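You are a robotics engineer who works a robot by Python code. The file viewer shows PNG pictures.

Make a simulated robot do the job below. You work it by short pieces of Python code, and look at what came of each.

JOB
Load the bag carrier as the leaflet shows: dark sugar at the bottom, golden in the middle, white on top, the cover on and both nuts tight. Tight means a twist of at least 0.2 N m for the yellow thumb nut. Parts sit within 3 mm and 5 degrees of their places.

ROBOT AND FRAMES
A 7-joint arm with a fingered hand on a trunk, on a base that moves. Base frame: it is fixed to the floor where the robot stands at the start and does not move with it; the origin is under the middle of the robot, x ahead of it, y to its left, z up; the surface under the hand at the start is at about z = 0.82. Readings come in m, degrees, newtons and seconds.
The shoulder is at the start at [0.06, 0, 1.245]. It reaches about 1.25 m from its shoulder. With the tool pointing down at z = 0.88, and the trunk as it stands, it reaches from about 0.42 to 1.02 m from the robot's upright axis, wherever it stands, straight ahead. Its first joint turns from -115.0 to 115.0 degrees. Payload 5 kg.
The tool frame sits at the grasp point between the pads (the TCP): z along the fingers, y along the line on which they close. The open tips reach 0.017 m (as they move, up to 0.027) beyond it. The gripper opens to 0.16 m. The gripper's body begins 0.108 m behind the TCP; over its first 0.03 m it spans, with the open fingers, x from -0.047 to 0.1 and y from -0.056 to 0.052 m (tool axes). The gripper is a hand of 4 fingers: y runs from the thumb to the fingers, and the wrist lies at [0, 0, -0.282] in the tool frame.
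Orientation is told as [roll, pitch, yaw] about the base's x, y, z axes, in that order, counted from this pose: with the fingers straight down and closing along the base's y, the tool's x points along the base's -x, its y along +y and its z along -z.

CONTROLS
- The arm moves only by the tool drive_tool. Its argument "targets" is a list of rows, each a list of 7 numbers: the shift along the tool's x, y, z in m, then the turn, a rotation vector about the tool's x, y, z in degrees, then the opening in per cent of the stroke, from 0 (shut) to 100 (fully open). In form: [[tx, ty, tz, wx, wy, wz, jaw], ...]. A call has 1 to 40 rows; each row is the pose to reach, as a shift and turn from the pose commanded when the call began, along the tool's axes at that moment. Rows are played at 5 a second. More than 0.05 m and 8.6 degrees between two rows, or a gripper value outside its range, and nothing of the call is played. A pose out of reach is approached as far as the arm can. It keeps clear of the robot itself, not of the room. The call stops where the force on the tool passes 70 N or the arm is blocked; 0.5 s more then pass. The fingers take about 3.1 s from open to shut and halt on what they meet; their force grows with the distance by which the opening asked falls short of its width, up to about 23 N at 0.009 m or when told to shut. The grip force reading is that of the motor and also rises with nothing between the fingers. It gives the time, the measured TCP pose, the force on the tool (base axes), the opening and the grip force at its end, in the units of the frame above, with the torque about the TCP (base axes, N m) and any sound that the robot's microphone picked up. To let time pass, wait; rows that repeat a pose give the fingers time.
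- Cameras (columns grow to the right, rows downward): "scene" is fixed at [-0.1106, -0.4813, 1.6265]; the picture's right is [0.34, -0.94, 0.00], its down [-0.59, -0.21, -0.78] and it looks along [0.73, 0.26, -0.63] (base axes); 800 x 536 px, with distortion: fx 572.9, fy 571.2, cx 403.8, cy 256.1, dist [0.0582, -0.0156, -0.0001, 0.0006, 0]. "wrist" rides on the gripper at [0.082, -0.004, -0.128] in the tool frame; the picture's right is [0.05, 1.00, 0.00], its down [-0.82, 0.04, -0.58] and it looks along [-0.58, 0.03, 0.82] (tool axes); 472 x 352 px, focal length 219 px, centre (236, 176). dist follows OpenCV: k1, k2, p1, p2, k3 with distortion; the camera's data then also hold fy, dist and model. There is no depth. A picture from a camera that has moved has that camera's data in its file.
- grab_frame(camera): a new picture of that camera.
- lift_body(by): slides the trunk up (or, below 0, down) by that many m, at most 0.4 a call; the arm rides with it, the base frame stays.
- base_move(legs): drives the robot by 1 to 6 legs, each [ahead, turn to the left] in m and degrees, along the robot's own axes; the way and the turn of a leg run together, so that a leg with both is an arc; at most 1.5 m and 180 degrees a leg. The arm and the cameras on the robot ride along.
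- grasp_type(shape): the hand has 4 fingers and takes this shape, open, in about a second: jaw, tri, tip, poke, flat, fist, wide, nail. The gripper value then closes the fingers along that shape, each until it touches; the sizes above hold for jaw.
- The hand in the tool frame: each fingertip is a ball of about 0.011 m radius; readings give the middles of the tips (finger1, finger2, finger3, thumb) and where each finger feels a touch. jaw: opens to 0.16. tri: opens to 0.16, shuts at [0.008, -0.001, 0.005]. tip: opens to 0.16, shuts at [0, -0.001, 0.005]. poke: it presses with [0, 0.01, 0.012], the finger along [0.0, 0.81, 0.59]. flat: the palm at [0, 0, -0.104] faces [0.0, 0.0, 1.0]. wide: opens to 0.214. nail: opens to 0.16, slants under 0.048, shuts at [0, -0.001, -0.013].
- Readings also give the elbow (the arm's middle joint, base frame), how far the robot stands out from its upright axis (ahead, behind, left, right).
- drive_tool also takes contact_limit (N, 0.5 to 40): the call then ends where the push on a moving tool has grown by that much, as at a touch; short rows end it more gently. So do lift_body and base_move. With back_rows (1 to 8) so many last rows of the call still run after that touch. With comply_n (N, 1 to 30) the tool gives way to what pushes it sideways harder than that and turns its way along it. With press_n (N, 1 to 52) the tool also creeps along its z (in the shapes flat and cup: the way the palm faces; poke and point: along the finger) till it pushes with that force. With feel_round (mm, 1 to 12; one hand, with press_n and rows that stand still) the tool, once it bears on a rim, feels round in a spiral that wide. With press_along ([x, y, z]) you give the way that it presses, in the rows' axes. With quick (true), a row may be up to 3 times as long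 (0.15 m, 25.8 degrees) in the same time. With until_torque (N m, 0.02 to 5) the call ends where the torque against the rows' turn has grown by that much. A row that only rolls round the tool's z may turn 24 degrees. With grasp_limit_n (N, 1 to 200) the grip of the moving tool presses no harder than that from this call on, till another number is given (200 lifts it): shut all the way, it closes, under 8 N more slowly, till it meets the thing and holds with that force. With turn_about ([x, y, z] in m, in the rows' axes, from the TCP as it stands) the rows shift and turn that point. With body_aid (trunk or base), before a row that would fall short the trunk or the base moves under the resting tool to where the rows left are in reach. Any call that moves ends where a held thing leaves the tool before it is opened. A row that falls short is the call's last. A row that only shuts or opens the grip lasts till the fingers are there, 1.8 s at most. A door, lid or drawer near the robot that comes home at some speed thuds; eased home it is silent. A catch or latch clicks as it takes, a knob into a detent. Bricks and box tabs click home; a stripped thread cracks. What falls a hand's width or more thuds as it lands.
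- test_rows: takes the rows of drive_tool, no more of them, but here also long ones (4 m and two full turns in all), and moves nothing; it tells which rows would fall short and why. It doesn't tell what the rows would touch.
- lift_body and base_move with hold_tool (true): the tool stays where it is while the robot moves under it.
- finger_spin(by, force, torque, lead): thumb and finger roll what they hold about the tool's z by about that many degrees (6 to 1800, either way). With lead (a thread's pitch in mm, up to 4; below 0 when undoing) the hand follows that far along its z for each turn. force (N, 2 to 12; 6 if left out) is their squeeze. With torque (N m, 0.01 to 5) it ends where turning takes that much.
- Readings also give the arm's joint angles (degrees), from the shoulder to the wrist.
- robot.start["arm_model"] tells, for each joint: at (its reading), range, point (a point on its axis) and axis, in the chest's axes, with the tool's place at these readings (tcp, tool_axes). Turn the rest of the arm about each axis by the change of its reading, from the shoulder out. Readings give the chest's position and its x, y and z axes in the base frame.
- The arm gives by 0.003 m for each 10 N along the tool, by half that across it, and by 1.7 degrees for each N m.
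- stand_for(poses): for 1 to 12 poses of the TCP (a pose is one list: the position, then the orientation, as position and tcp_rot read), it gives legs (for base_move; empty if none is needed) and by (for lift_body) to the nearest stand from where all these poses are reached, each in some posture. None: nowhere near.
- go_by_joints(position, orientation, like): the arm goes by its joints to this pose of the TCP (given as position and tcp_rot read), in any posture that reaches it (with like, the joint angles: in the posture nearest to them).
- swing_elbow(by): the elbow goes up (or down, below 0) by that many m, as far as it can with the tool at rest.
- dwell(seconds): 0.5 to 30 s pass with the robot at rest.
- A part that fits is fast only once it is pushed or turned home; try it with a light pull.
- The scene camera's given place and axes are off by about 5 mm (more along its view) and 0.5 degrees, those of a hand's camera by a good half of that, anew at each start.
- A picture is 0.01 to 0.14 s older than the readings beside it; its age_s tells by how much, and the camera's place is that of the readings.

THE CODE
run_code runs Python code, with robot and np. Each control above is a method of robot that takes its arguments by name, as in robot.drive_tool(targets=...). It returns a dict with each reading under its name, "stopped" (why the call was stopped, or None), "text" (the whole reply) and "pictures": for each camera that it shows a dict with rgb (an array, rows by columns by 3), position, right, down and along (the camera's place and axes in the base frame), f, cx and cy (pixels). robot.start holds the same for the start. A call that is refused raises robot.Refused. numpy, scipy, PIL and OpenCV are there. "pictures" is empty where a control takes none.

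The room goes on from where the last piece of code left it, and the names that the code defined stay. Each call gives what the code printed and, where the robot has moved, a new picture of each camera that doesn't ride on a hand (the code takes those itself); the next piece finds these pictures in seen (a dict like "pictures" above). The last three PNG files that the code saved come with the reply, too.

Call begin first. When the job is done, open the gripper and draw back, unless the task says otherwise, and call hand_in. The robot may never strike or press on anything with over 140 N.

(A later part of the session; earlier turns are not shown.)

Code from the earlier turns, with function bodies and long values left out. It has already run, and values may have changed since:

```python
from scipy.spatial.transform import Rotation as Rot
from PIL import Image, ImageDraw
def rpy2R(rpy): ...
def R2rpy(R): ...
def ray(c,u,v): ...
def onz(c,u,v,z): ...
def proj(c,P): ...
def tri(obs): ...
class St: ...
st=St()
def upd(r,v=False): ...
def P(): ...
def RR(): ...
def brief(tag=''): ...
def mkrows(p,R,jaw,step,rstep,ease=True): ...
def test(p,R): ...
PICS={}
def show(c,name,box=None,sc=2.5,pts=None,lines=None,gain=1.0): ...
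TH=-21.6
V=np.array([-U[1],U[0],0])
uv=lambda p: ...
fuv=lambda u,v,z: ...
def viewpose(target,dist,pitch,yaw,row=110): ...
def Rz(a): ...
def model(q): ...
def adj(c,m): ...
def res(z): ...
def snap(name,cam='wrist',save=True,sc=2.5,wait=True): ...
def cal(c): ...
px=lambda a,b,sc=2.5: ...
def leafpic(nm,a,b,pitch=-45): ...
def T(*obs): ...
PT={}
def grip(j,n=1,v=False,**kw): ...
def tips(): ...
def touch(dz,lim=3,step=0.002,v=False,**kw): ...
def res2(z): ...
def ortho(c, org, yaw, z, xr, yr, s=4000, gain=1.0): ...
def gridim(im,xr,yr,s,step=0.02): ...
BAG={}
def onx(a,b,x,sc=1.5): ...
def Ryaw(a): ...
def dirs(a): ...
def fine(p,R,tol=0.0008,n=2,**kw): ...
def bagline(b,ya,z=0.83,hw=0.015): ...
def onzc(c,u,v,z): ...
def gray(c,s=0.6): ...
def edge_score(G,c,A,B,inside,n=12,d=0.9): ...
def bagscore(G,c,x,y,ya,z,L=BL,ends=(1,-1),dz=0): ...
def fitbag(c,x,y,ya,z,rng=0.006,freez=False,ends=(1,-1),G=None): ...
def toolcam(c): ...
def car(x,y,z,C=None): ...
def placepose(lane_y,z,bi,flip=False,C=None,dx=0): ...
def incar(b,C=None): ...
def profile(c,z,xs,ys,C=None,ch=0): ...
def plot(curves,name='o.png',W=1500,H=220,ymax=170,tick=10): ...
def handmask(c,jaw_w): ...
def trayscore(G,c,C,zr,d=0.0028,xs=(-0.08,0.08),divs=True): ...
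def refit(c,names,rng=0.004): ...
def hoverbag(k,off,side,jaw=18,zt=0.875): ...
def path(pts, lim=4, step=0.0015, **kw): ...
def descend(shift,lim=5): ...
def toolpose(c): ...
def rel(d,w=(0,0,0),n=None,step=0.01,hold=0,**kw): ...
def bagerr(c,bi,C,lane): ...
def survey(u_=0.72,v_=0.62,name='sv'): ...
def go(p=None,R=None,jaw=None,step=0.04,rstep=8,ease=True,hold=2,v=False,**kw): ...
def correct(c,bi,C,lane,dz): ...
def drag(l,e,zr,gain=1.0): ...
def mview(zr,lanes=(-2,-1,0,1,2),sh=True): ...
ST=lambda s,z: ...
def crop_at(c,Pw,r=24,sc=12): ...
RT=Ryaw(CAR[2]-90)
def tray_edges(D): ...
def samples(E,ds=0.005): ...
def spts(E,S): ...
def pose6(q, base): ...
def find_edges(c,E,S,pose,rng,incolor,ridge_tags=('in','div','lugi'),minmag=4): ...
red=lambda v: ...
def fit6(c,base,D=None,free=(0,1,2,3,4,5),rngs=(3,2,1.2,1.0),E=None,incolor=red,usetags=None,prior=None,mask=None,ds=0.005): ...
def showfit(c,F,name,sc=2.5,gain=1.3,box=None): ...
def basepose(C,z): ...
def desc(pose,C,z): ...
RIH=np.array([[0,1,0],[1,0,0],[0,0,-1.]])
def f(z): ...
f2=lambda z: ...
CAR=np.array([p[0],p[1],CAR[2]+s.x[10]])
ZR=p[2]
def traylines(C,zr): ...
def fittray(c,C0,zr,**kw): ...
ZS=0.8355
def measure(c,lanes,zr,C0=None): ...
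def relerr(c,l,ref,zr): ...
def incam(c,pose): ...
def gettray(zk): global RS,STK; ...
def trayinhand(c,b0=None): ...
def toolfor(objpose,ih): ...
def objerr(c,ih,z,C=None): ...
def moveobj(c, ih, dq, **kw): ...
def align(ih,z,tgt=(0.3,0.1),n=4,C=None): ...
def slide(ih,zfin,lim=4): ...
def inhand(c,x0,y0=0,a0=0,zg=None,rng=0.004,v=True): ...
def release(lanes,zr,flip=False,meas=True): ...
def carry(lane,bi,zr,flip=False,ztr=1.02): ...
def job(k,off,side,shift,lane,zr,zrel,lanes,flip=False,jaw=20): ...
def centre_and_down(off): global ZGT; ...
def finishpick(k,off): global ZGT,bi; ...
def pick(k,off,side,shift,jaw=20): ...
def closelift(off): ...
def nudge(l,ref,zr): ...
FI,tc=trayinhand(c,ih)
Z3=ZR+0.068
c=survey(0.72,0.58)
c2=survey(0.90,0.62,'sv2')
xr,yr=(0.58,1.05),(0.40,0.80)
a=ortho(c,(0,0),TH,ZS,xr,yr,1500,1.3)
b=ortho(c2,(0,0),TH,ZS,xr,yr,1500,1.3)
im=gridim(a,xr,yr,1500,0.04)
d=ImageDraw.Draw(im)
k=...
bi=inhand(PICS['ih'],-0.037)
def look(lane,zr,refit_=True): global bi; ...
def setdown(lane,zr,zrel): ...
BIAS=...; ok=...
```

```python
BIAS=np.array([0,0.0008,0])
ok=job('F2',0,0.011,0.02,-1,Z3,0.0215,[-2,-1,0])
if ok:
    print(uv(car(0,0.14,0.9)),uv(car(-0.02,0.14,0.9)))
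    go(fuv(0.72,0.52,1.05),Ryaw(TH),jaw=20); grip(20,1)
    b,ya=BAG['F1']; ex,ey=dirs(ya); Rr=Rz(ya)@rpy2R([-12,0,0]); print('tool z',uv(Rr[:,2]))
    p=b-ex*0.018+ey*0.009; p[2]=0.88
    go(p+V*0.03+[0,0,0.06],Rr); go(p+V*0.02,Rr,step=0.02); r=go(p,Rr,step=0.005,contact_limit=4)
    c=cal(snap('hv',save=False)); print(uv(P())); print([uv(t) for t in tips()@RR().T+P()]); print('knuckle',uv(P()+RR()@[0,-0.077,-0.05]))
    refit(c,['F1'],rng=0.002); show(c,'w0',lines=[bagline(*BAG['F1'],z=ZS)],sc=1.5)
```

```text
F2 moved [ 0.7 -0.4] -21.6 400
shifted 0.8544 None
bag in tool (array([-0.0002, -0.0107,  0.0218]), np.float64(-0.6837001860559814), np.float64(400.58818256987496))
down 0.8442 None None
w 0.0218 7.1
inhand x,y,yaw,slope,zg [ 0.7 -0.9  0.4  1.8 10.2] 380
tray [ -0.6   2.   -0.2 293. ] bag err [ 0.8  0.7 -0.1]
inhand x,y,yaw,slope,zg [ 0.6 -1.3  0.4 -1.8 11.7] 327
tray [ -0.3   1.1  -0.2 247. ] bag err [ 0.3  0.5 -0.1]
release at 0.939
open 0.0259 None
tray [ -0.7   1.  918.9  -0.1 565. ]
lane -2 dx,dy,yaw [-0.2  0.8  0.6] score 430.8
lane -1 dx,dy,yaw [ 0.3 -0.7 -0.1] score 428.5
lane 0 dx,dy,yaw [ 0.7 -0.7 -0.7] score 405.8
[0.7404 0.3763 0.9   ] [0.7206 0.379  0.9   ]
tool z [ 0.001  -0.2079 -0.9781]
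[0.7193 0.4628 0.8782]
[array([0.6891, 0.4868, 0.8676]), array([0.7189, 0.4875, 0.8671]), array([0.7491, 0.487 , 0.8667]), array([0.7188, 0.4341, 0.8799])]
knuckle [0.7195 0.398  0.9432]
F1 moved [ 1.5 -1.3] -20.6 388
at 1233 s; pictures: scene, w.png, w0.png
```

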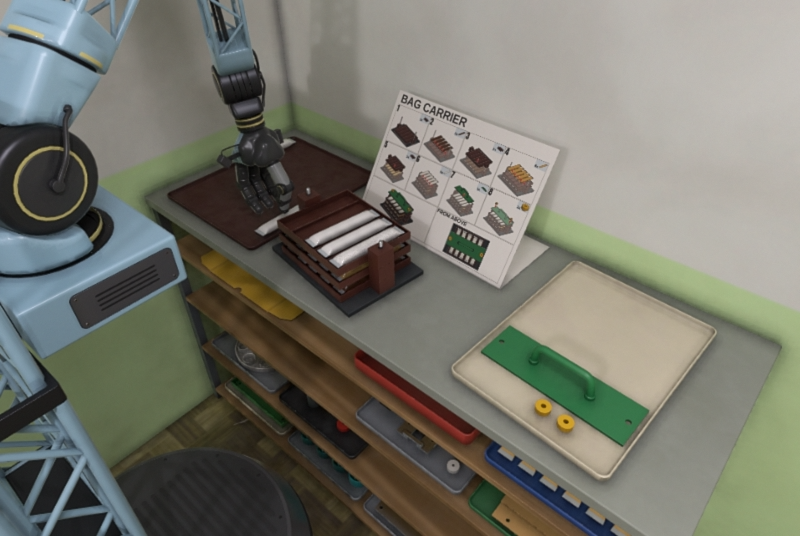

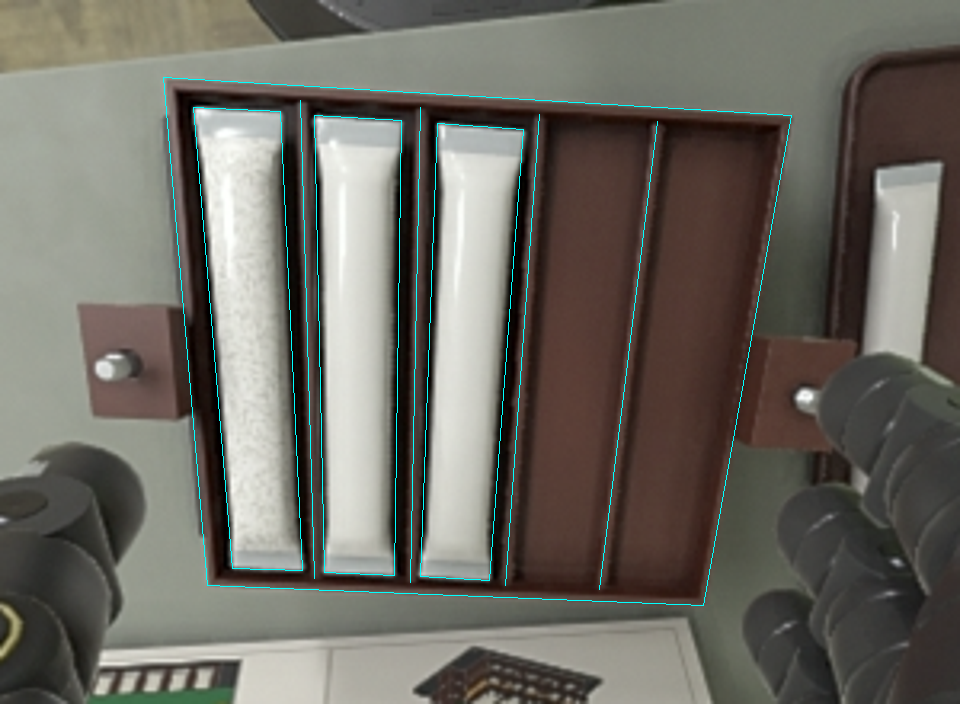

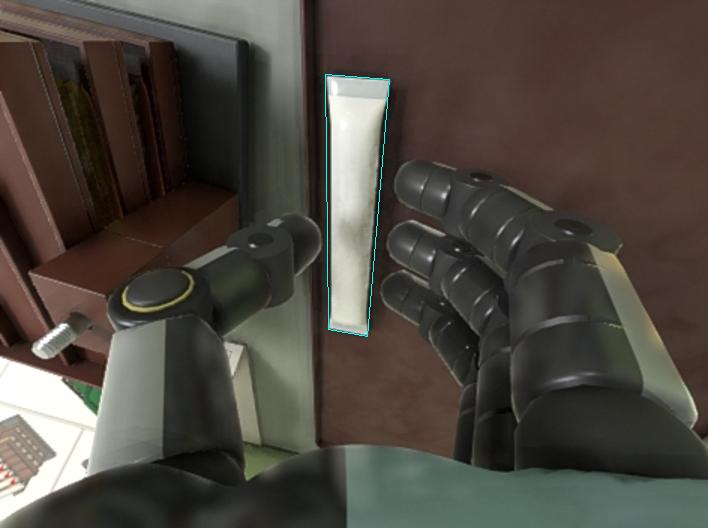

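```python
rel(RR().T@(-V*0.002),hold=1)
r=path([[0,0,0.8495-P()[2]]],3); print(r['stopped'],P()[2],r.get('touch'))
r=path([V*0.032],6); print(r['stopped'],uv(P()))
go(P()-V*0.008+[0,0,0.012],Ryaw(ya),rstep=3)
rel([0.019,0,0],step=0.006,hold=1)
centre_and_down(0.037)
ok=finishpick('F1',0.037)
BIAS=np.array([0,-0.001,0])
if ok:
    carry(2,bi,Z3,True); ok=setdown(2,Z3,0.0195)
    if ok: release([-2,-1,0,2],Z3,True)
```

```text
None 0.8485 None
None [0.7193 0.4927 0.849 ]
bag in tool (array([-0.0386, -0.0054,  0.0268]), np.float64(6.45787694185056), np.float64(353.49099395581936))
down 0.8424 None None
w 0.0246 6.7
inhand x,y,yaw,slope,zg [-37.7  -0.6  -0.8  -1.1   9.3] 362
tray [ -0.2   1.3  -0.  181. ] bag err [ 0.3 -1.7 -0.3]
inhand x,y,yaw,slope,zg [-37.2  -0.7  -1.2  -4.3   8.9] 303
tray [  0.4   0.8  -0.2 171. ] bag err [0.4 0.6 0.9]
inhand x,y,yaw,slope,zg [-37.2  -0.8  -1.2  -4.2   8.9] 323
tray [ -0.6   0.8  -0.1 169. ] bag err [ 1.2  1.8 -0.2]
inhand x,y,yaw,slope,zg [-37.2  -0.8  -1.2  -4.3   8.9] 264
tray [ -0.    1.8  -0.1 169. ] bag err [-1.5  0.3 -0.4]
release at 0.9381
open 0.0267 None
tray [ -1.5   1.  918.3   0.  571. ]
lane -2 dx,dy,yaw [-0.1  0.7  0.6] score 422.4
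lane -1 dx,dy,yaw [ 0.3 -0.8 -0.2] score 396.5
lane 0 dx,dy,yaw [ 0.7 -0.7 -0.8] score 398.0
lane 2 dx,dy,yaw [-1.1 -0.7 -0.1] score 382.8
at 1285 s; pictures: scene, w0.png, w.png
```

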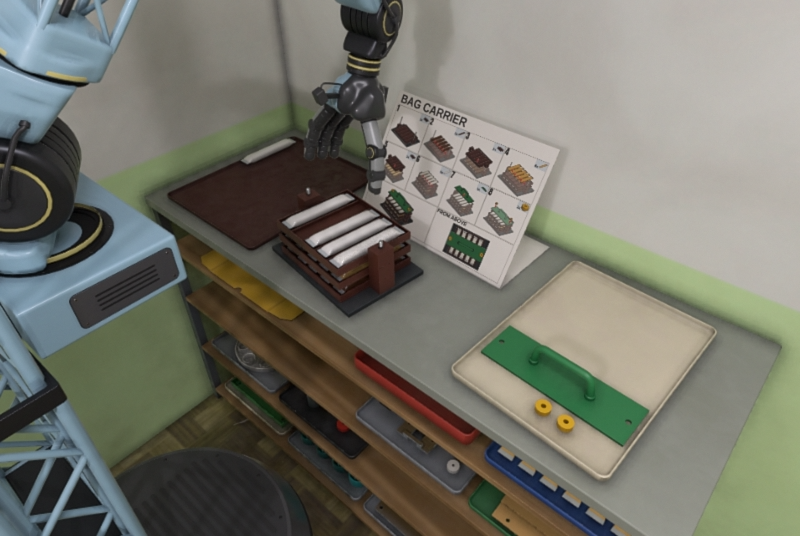

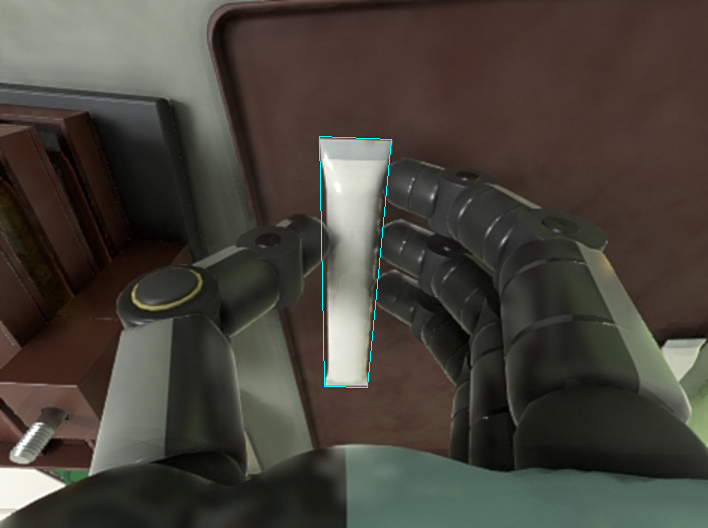

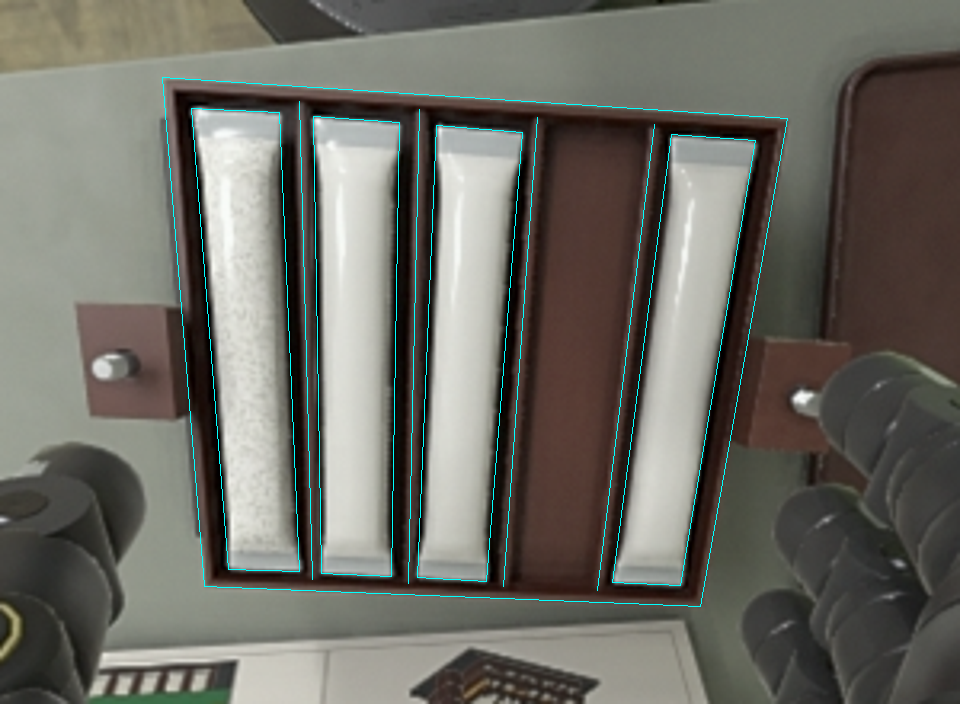

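```python
go(fuv(0.72,0.52,1.05),Ryaw(TH),jaw=18); grip(18,1)
b,ya=BAG['B8']; ex,ey=dirs(ya); Rr=Rz(ya)@rpy2R([8,0,0])
p=b-ey*0.005; p[2]=0.876
go(p-V*0.04+[0,0,0.05],Rr); r=go(p,Rr,step=0.01,contact_limit=4)
c=cal(snap('hv',save=False)); refit(c,['B8'],rng=0.002); print(uv(P()),uv(st.r['elbow']),[uv(t) for t in tips()@RR().T+P()][1])
r=path([[0,0,0.850-P()[2]]],3); print(r['stopped'],P()[2],r.get('touch'))
r=path([-V*0.025],6); print(r['stopped'],uv(P()))
go(P()+V*0.003+[0,0,0.008],Ryaw(ya),rstep=3)
centre_and_down(0)
ok=finishpick('B8',0)
BIAS=np.array([0,0.001,0])
if ok:
    carry(1,bi,Z3); ok=setdown(1,Z3,0.022)
    if ok: release([-2,-1,0,1,2],Z3)
```

```text
B8 moved [0.  1.7] -22.6 267
[0.9131 0.7315 0.8741] [0.6761 0.4193 1.4446] [0.9132 0.7564 0.8717]
None 0.8513 None
None [0.912  0.7076 0.8521]
bag in tool (array([-0.0029,  0.0036,  0.0267]), np.float64(-0.25310300742250474), np.float64(336.668500802501))
down 0.8447 None None
w 0.0207 6.5
inhand x,y,yaw,slope,zg [ 0.4 -0.7  0.3  0.9 10.7] 236
tray [  1.    1.8  -0.1 265. ] bag err [1.2 0.7 0. ]
inhand x,y,yaw,slope,zg [ 0.3 -0.4  0.5  0.4 10.4] 343
tray [ -1.1   1.5  -0.2 260. ] bag err [ 1.   1.2 -0.1]
inhand x,y,yaw,slope,zg [ 0.3 -0.4  0.5  0.2 10.4] 338
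tray [ -1.6   0.9  -0.2 256. ] bag err [ 0.5  0.4 -0.1]
release at 0.9426
open 0.0231 None
tray [  1.8   0.4 918.9  -0.1 563. ]
lane -2 dx,dy,yaw [-0.2  0.6  0.3] score 454.3
lane -1 dx,dy,yaw [ 0.4 -1.  -0.3] score 454.0
lane 0 dx,dy,yaw [ 0.7 -0.9 -0.8] score 437.7
lane 1 dx,dy,yaw [ 1.  -2.4 -1.4] score 400.2
lane 2 dx,dy,yaw [-1.  -0.4 -0.1] score 416.7
at 1331 s; pictures: scene, w0.png, w.png
```

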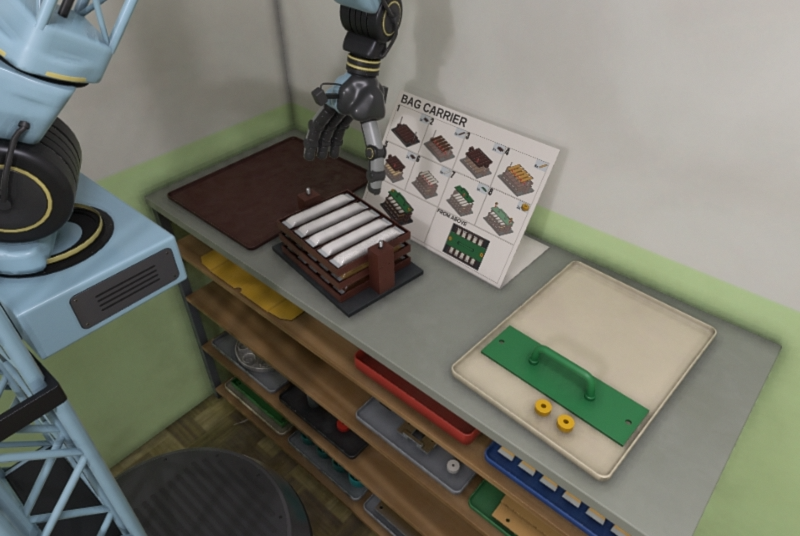

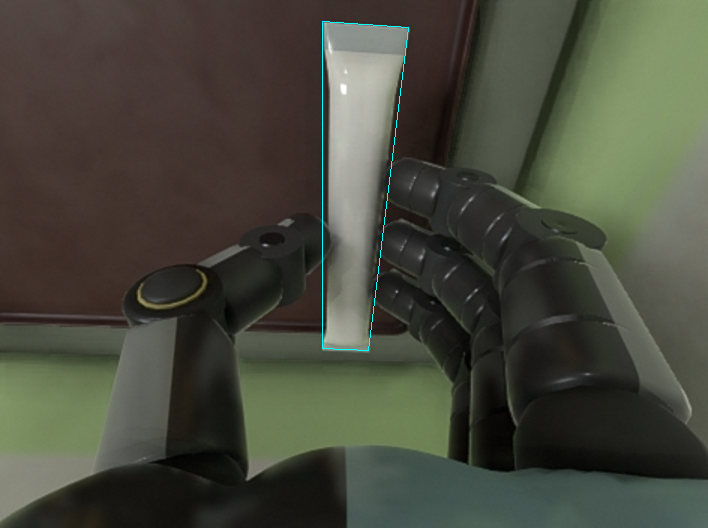

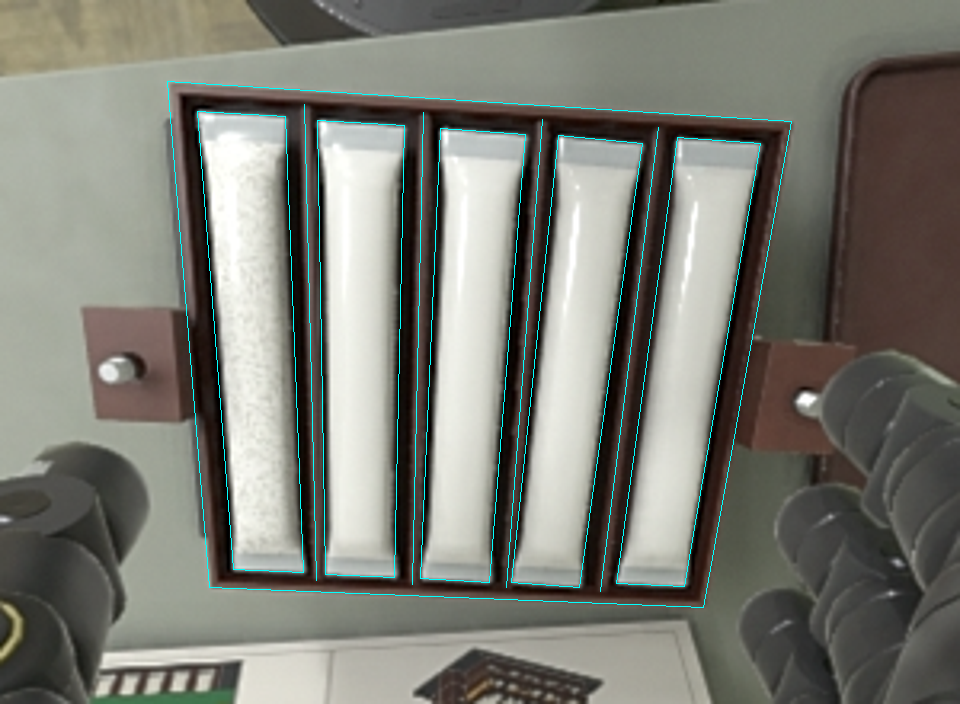

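```python
go(car(-0.01,0,1.07),Ryaw(CAR[2]-45)); upd(robot.grasp_type(shape='tip'))
nudge(1,2,Z3); mview(Z3)
tiles=[]; VS=[]
for nm,(x,y,z_,ya,pi) in dict(v1=(0.02,0,1.07,0,15),v2=(0,0.03,1.06,-90,5),v3=(0,-0.03,1.06,90,5),v4=(-0.03,0,1.05,0,-10)).items():
    if nm=='v3': go(car(0,0,1.07),Ryaw(CAR[2]))
    go(car(x,y,z_),Rz(CAR[2]+ya)@rpy2R([0,pi,0]),jaw=100); c=cal(snap(nm,save=False)); F=fit6(c,basepose(CAR,Z3),rngs=(3,2,1.5,1.0),prior=[3,3,3,0.15,0.15,0.5]); print(nm,desc(F['pose'],CAR,Z3))
    d=incam(c,F['pose']); VS.append((c,d,F)); row=[]
    for s_ in(1,-1):
        Pw=np.array([0,s_*0.124,0.031]); q=proj(d,Pw)[0]; x0,y0=int(round(q[0]))-14,int(round(q[1]))-14
        im=Image.fromarray(c['rgb']).crop((x0,y0,x0+28,y0+28)).resize((280,280),Image.BICUBIC); dr=ImageDraw.Draw(im)
        t=np.linspace(0,2*np.pi,40)
        for zz,rr in((0.031,0.004),(0.016,0.005)): dr.line([tuple((k+.5-[x0,y0])*10-.5) for k in proj(d,np.c_[rr*np.cos(t),s_*0.124+rr*np.sin(t),0*t+zz])],fill=(0,255,255))
        row.append(np.array(im))
    tiles.append(np.vstack(row))
Image.fromarray(np.hstack(tiles)).save('o.png')
```

```text
lane 1 view bias [0.1 0.2 0.1]
 F [0.76, 0.3, 2.54] [ 0.6 -2.  -1.3]
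 F [0.49, -0.27, 5.92] [ 0.5 -2.1 -1.3]
 F [0.22, -0.36, 2.47] [-0.  -1.6 -1.3]
 F [-0.28, -0.33, 4.46] [ 0.5 -1.6 -1.3]
 F [0.09, 0.09, 3.13] [ 0.4 -1.4 -1.4]
 F [0.23, 0.24, 2.9] [ 0.3 -1.  -1.2]
tray [ -1.1   0.7 918.5   0.1 571. ]
lane -2 dx,dy,yaw [-0.2  0.9  0.6] score 426.5
lane -1 dx,dy,yaw [ 0.3 -1.  -0.3] score 424.3
lane 0 dx,dy,yaw [ 0.7 -0.8 -0.7] score 419.4
lane 1 dx,dy,yaw [ 0.1 -0.9 -1.4] score 379.2
lane 2 dx,dy,yaw [-1.  -0.5 -0.1] score 390.4
v1 [-0.2   0.72  0.24  0.32 -0.11 -0.12]
v2 [-1.3   0.6  -0.74  0.03 -0.1  -0.13]
v3 [ 0.05  0.89  0.18 -0.09 -0.27 -0.13]
v4 [0.08 1.13 1.03 0.21 0.24 0.06]
at 1377 s; pictures: scene, w.png, o.png
```

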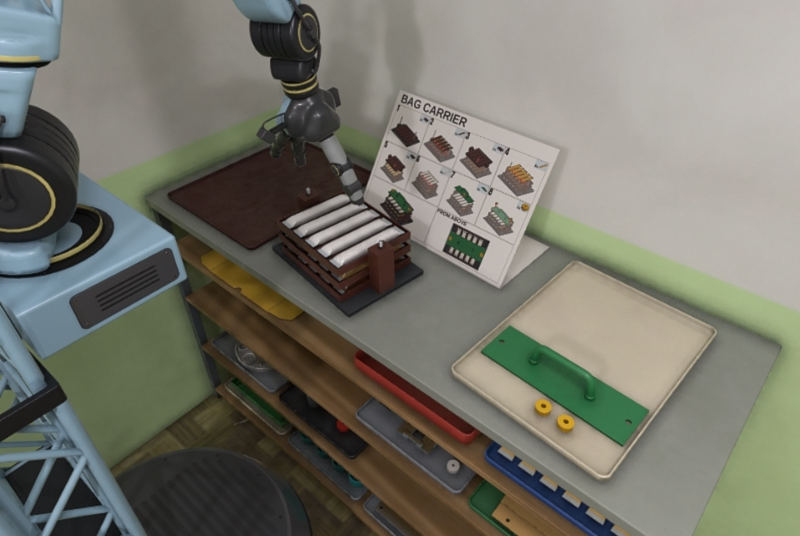

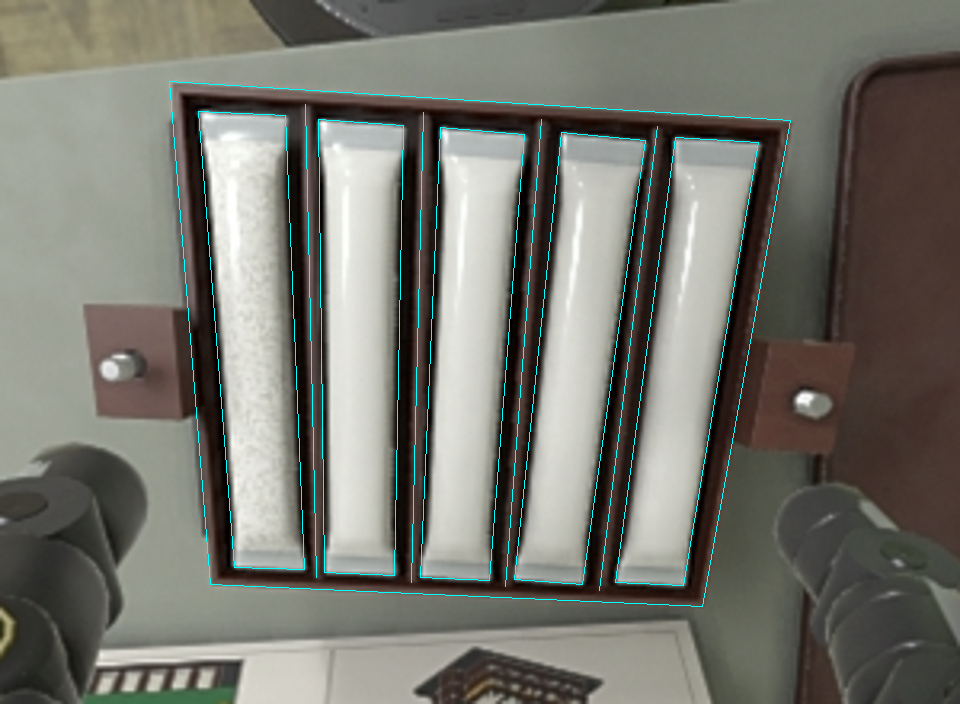

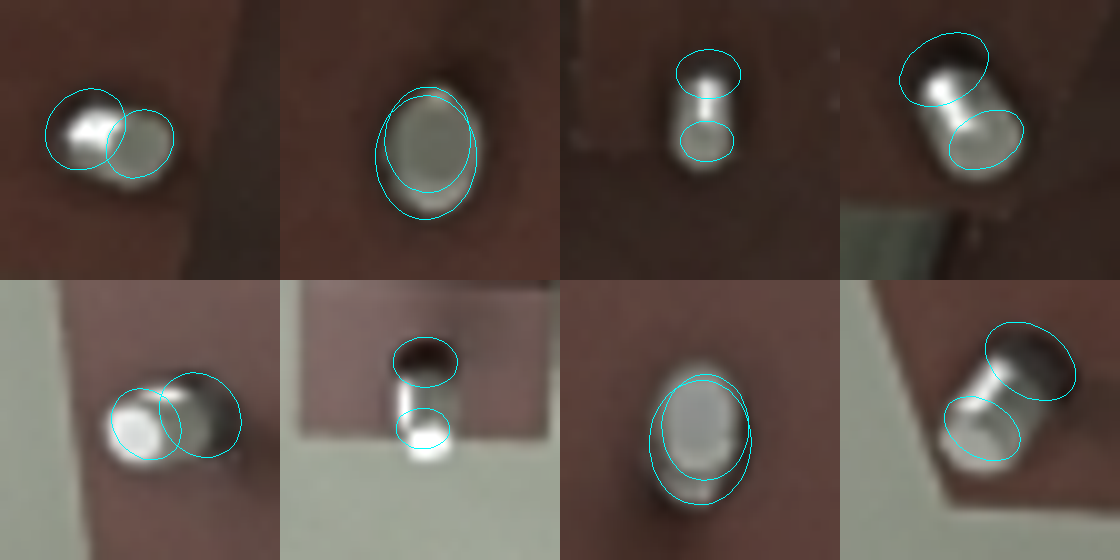

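```python
STUD={}
for s_,pk in((1,[(135,152),(155,140),(143,148),(142,148)]),(-1,[(135,155),(148,162),(140,140),(138,165)])):
    obs=[]
    for (c,d,F),(a,b) in zip(VS,pk):
        q=proj(d,[0,s_*0.124,0.031])[0]; x0,y0=int(round(q[0]))-14,int(round(q[1]))-14; obs.append((d,x0+(a+.5)/10-.5,y0+(b+.5)/10-.5))
    Pp,e=tri(obs); print(Pp,e); STUD[s_]=Pp
go(car(-0.02,0,1.08),Ryaw(CAR[2]-45)); upd(robot.grasp_type(shape='jaw')); st.jaw=100
cc=(PT['chR']+PT['chL'])/2; d=PT['chL']-PT['chR']; COV=np.array([cc[0],cc[1],np.degrees(np.arctan2(-d[0],d[1]))]); print(COV)
go(fuv(0.70,-0.25,1.06),Ryaw(COV[2]))
go(car(-0.02,0,0.95,COV),Rz(COV[2])@rpy2R([0,10,0])); snap('g1',sc=2)
go(car(-0.06,0,0.925,COV),Rz(COV[2])@rpy2R([0,-15,0])); snap('g2',sc=2)
go(car(0,0.04,0.96,COV),Ryaw(COV[2]-90)); snap('g3',sc=2)
```

```text
[0.0007 0.1237 0.032 ] [array([ 0.5, -0.1]), array([0. , 0.4]), array([-0. , -0.4]), array([0.2, 0.2])]
[ 0.0008 -0.1243  0.0333] [array([ 0.1, -0.2]), array([-0. , -0.1]), array([-0.2,  0.1]), array([-0.4,  0.1])]
[  0.5825  -0.527  -24.5759]
at 1393 s; pictures: scene, g1.png, g2.png, g3.png
```

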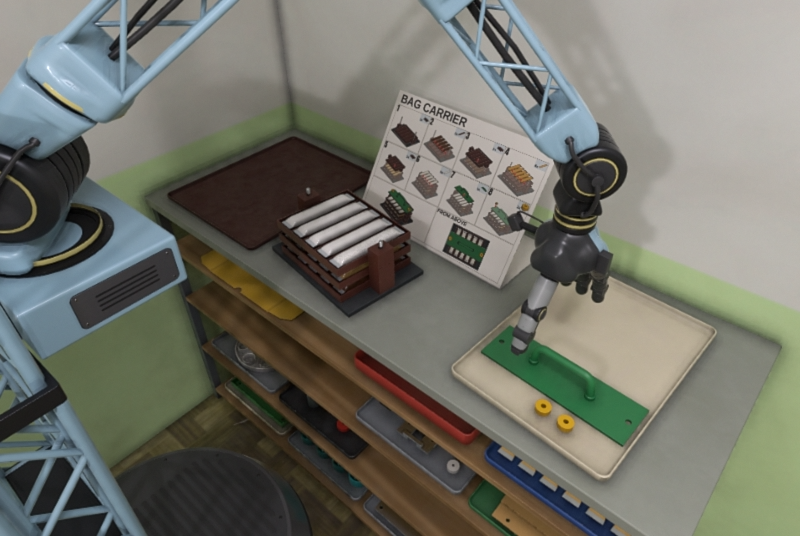

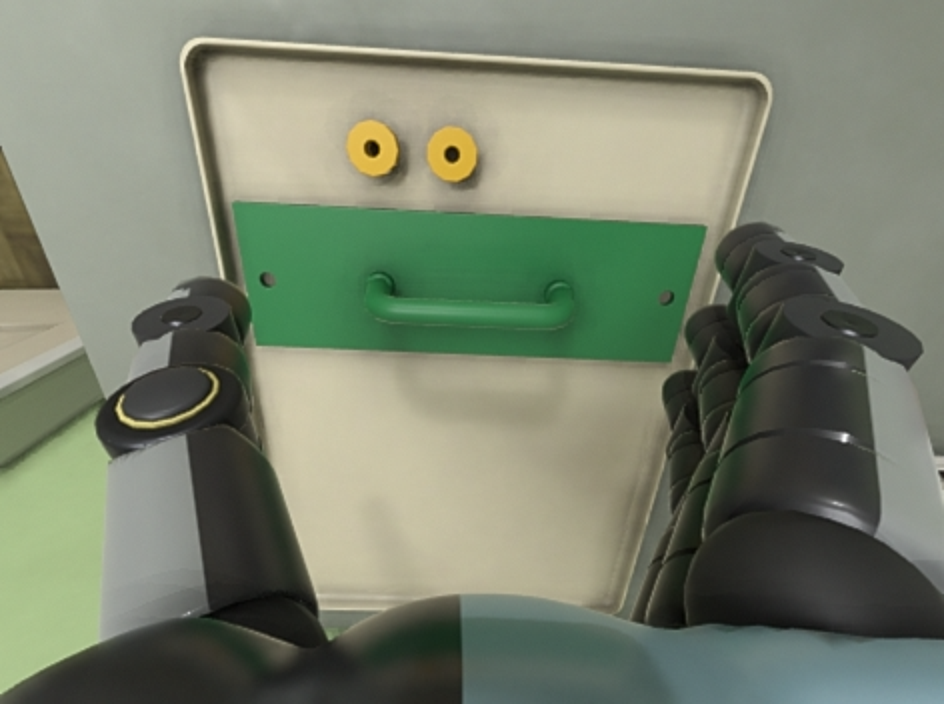

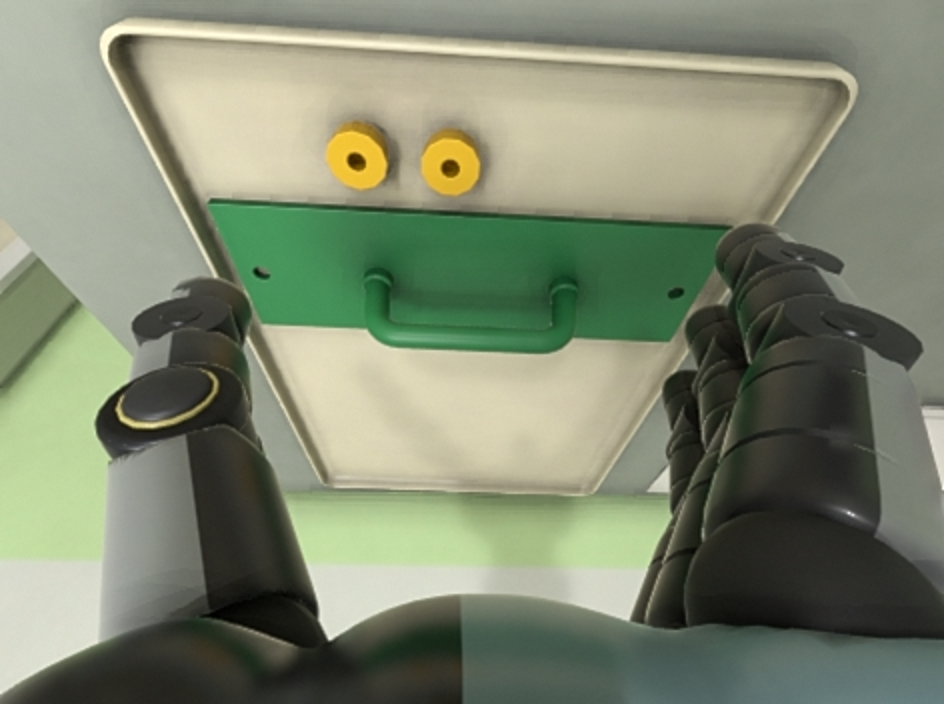

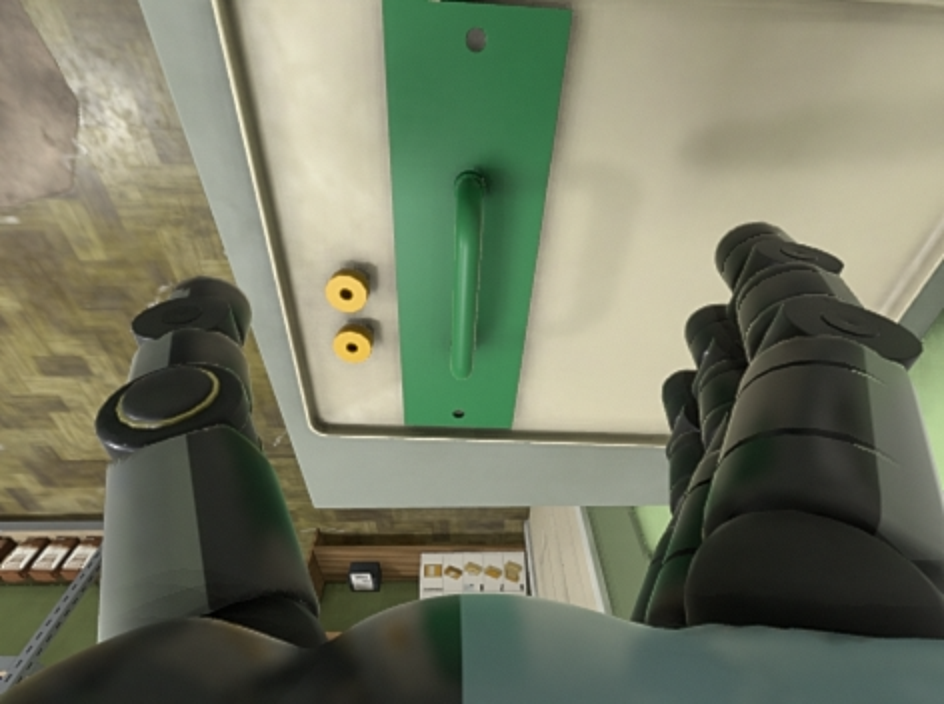

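```python
g1,g2,g3=[cal(PICS[k]) for k in('g1','g2','g3')]
def T2(*obs):
    Pp,e=tri([(c,*px(a,b,2)) for c,a,b in obs]); return Pp,np.abs(np.array(e)).max()
Q={}
for n,o in dict(hR=[(g1,267,279),(g2,261,272),(g3,458,413)],hL=[(g1,667,297),(g2,675,292),(g3,476,39)],FR=[(g1,232,202),(g2,208,203),(g3,405,425)],BR=[(g1,257,344),(g2,261,323),(g3,513,429)],BL=[(g1,671,361),(g2,670,341),(g3,572,10)],FL=[(g1,707,225),(g2,729,229)],
   nR=[(g1,372,148),(g2,356,161),(g3,352,347)],nL=[(g1,452,154),(g2,450,168),(g3,346,293)]).items():
    Q[n],e=T2(*o); print(n,Q[n],incar((Q[n],0,0),COV)[:3],e)
cc=(Q['hR']+Q['hL'])/2; d=Q['hL']-Q['hR']; COV=np.array([cc[0],cc[1],np.degrees(np.arctan2(-d[0],d[1]))]); print(COV,np.linalg.norm(d))
def onplane(c,u,v,p0,n):
    r=ray(c,u,v); return c['position']+r*((p0-c['position'])@n)/(r@n)
for c,a in((g2,(470,338)),(g1,(470,313)),(g2,(470,326)),(g2,(470,351))): print(incar((onplane(c,*px(*a,2),cc,dirs(COV[2])[0]),0,0),COV)[:3])
print('nut dia',np.linalg.norm(onz(g1,*px(346,148,2),Q['nR'][2])-onz(g1,*px(398,148,2),Q['nR'][2])),np.linalg.norm(onz(g1,*px(364,148,2),Q['nR'][2])-onz(g1,*px(380,148,2),Q['nR'][2])))
show(g2,'w',box=(150,45,260,115),sc=10)
```

```text
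hR [ 0.5305 -0.6403  0.8275] [  -0.2 -124.6  827.5] 0.2
hL [ 0.6345 -0.4132  0.8267] [ -0.  125.2 826.7] 1.0
FR [ 0.4847 -0.6339  0.8283] [ -44.4 -137.9  828.3] 0.7
BR [ 0.5662 -0.6727  0.8268] [  45.8 -139.3  826.8] 0.9
BL [ 0.6812 -0.4189  0.8265] [ 44.8 139.3 826.5] 0.8
FL [ 0.5968 -0.3848  0.8289] [-46.1 135.3 828.9] 2.0
nR [ 0.4896 -0.545   0.8383] [-76.9 -55.  838.3] 0.4
nL [ 0.5078 -0.5071  0.8381] [-76.2 -12.9 838.1] 0.6
[  0.5825  -0.5267 -24.6049] 0.24977548824775614
[  0.   -0.5 872.6]
[ -0.    0.  870.8]
[ -0.   -0.7 863.8]
[  0.   -0.3 881.6]
nut dia 0.027210949106171407 0.00837259786878717
at 1393 s; pictures: w.png
```

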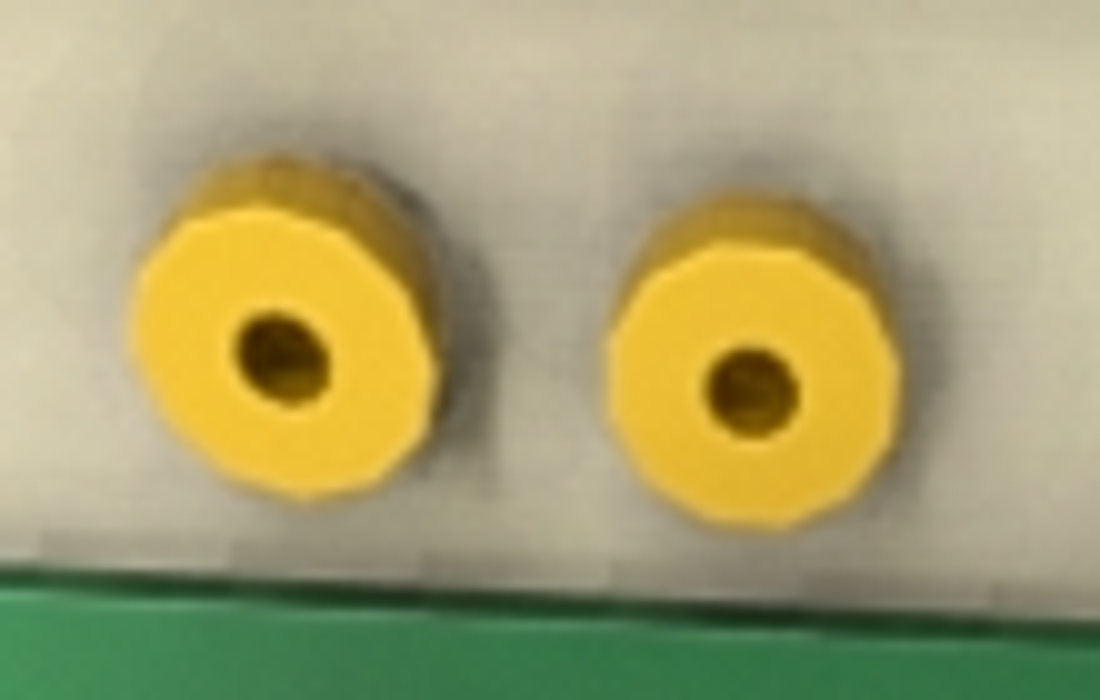

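```python
green=lambda v:(v[:,1]>v[:,0]*1.3+3)
def cover_edges(w=0.045,l=0.140):
    E=[]
    for s in(1,-1):
        E.append(([s*w,-l,0],[s*w,l,0],[-s,0,0],'out')); E.append(([-w,s*l,0],[w,s*l,0],[0,-s,0],'out'))
        for k in range(8):
            a0,a1=k*np.pi/4,(k+1)*np.pi/4; r=0.0052
            E.append(([r*np.cos(a0),s*0.124+r*np.sin(a0),0],[r*np.cos(a1),s*0.124+r*np.sin(a1),0],[np.cos(a0+np.pi/8),np.sin(a0+np.pi/8),0],'hole'))
    return E
CE=cover_edges(); CEo=[e for e in CE if e[3]=='out']
for c in(g1,g3):
    F=fit6(c,basepose(COV,0.8265),E=CEo,incolor=green,prior=[3,3,2,0.2,0.2,0.5],ds=0.004); print(desc(F['pose'],COV,0.8265),F['mad'],F['n'])
RC=Ryaw(COV[2]-90)
go(car(0,0.035,0.93,COV),RC,jaw=30); grip(30,1); c=cal(snap('g4',save=False)); F=fit6(c,basepose(COV,0.8265),E=CEo,incolor=green,prior=[3,3,1,0.1,0.1,0.5],ds=0.004); print(desc(F['pose'],COV,0.8265),F['mad'],F['n'])
go(car(0,0,0.90,COV),RC,step=0.02); r=go(car(0,0,0.874,COV),RC,step=0.005,contact_limit=4); c=cal(snap('g5',save=False)); brief()
F5=fit6(c,basepose(COV,0.8265),E=CEo,incolor=green,prior=[3,3,1,0.1,0.1,0.5],ds=0.004); print(desc(F5['pose'],COV,0.8265),F5['mad'],F5['n']); showfit(c,F5,'w0',sc=2,gain=1)
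pt,Rt=toolpose(c); ihc=(Rt.T@(F5['pose'][0]-pt),Rt.T@F5['pose'][1]); print(ihc[0]*1000,Rot.from_matrix(RIH.T@ihc[1]).as_rotvec(degrees=True))
grip(0,2,grasp_limit_n=5); r=grip(0,3,grasp_limit_n=15); brief(); print(r.get('touch'))
go(P()+[0,0,0.025],step=0.006); upd(robot.dwell(seconds=1)); print(st.r['mean force'],st.r.get('touch'))
def coverinhand(c,ih):
    tc=toolcam(c); F=fit6(tc,ih,E=CEo,incolor=green,rngs=(5,3,2,1.2,1.0),prior=[5,5,5,2,5,5],ds=0.004); print('cover in hand',(F['pose'][0]*1000).round(2),Rot.from_matrix(RIH.T@F['pose'][1]).as_rotvec(degrees=True).round(2),F['sd'].round(2),round(F['mad'],2),F['n']); return F,tc
FC,tc=coverinhand(snap('g6',save=False),ihc); showfit(tc,FC,'w',sc=2,gain=1)
```

```text
[-0.64 -0.18 -0.71 -0.19 -3.38  0.09] 0.1520323992850332 180
[0.29 1.72 3.36 0.11 0.09 0.05] 0.07117372472786632 162
[ 1.22  1.62  2.62  0.11 -0.03  0.08] 0.08654804405588515 149
 t 1400.1 p [0.5826, -0.526, 0.8742] rot [0.1, 0.0, -114.6] F [-1.5, -0.4, 0.1] T [-0.01, -0.01, -0.01] w 0.0482 ff 0.1
[ 0.93  3.18  2.68  0.03  0.03 -0.01] 0.09847596594598472 105
[ 1.3191  1.1224 45.4525] [-0.037   0.3262  0.0405]
 t 1402.9 p [0.5827, -0.5263, 0.8737] rot [0.2, 0.0, -114.6] F [0.2, 0.5, -0.1] T [-0.02, -0.04, -0.06] w 0.007 ff 14.9
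[[0.0303, 0.0051, 0.0026], [0.0007, 0.0047, 0.0032], [-0.03, 0.0051, 0.0022], [0.0002, -0.0073, 0.0014]]
[0.01, 0.01, -1.68] [[0.0299, 0.0049, 0.0029], [0.0, 0.006, 0.0033], [-0.0301, 0.0051, 0.0029], [0.0007, -0.0076, 0.0023]]
cover in hand [ 1.45 -2.27 45.18] [ 0.09  0.9  -0.02] [0.06 0.57 0.17 0.14 0.23 0.03] 0.1 87
at 1406 s; pictures: scene, w0.png, w.png
```

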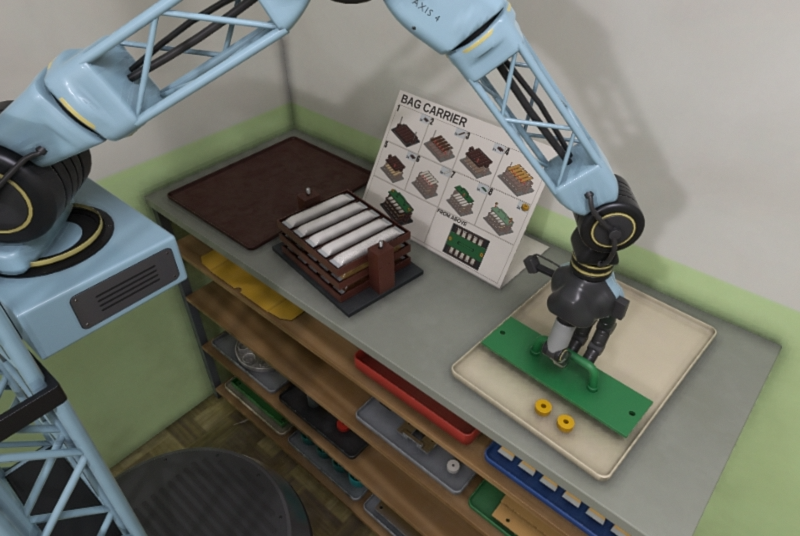

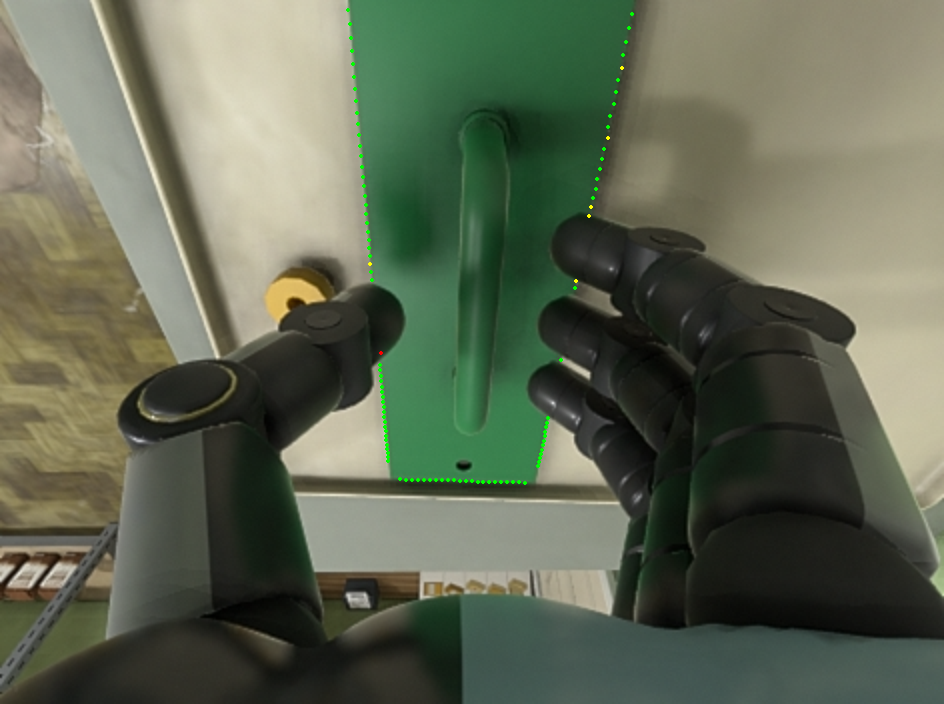

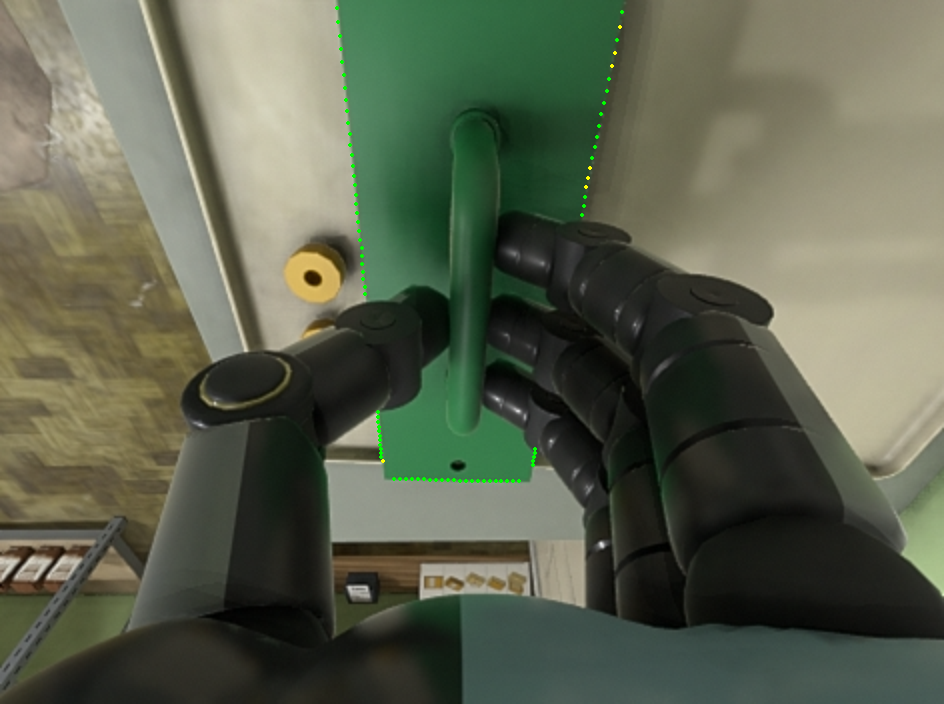

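```python
g4,g5,g6=[cal(PICS[k]) for k in('g4','g5','g6')]
ims=[]
for c in(g3,g4,g5):
    xr,yr=(-0.02,0.02),(0.03,0.145); a=np.array(gridim(ortho(c,COV[:2],COV[2],0.827,xr,yr,6000,1.3),xr,yr,6000,0.005))
    yr=(-0.145,-0.10); b=np.array(gridim(ortho(c,COV[:2],COV[2],0.827,xr,yr,6000,1.3),xr,yr,6000,0.005)); ims.append(np.hstack([a,b]))
# in hand: cover frame from the fit
d6=incam(toolcam(g6),FC['pose'])
xr,yr=(-0.02,0.02),(0.03,0.145); a=np.array(gridim(ortho(d6,(0,0),0,-0.002,xr,yr,6000,1.3),xr,yr,6000,0.005))
yr=(-0.145,-0.10); b=np.array(gridim(ortho(d6,(0,0),0,-0.002,xr,yr,6000,1.3),xr,yr,6000,0.005)); ims.append(np.hstack([a,b]))
Image.fromarray(np.vstack(ims)).save('o.png')
```

```text
at 1406 s; pictures: o.png
```

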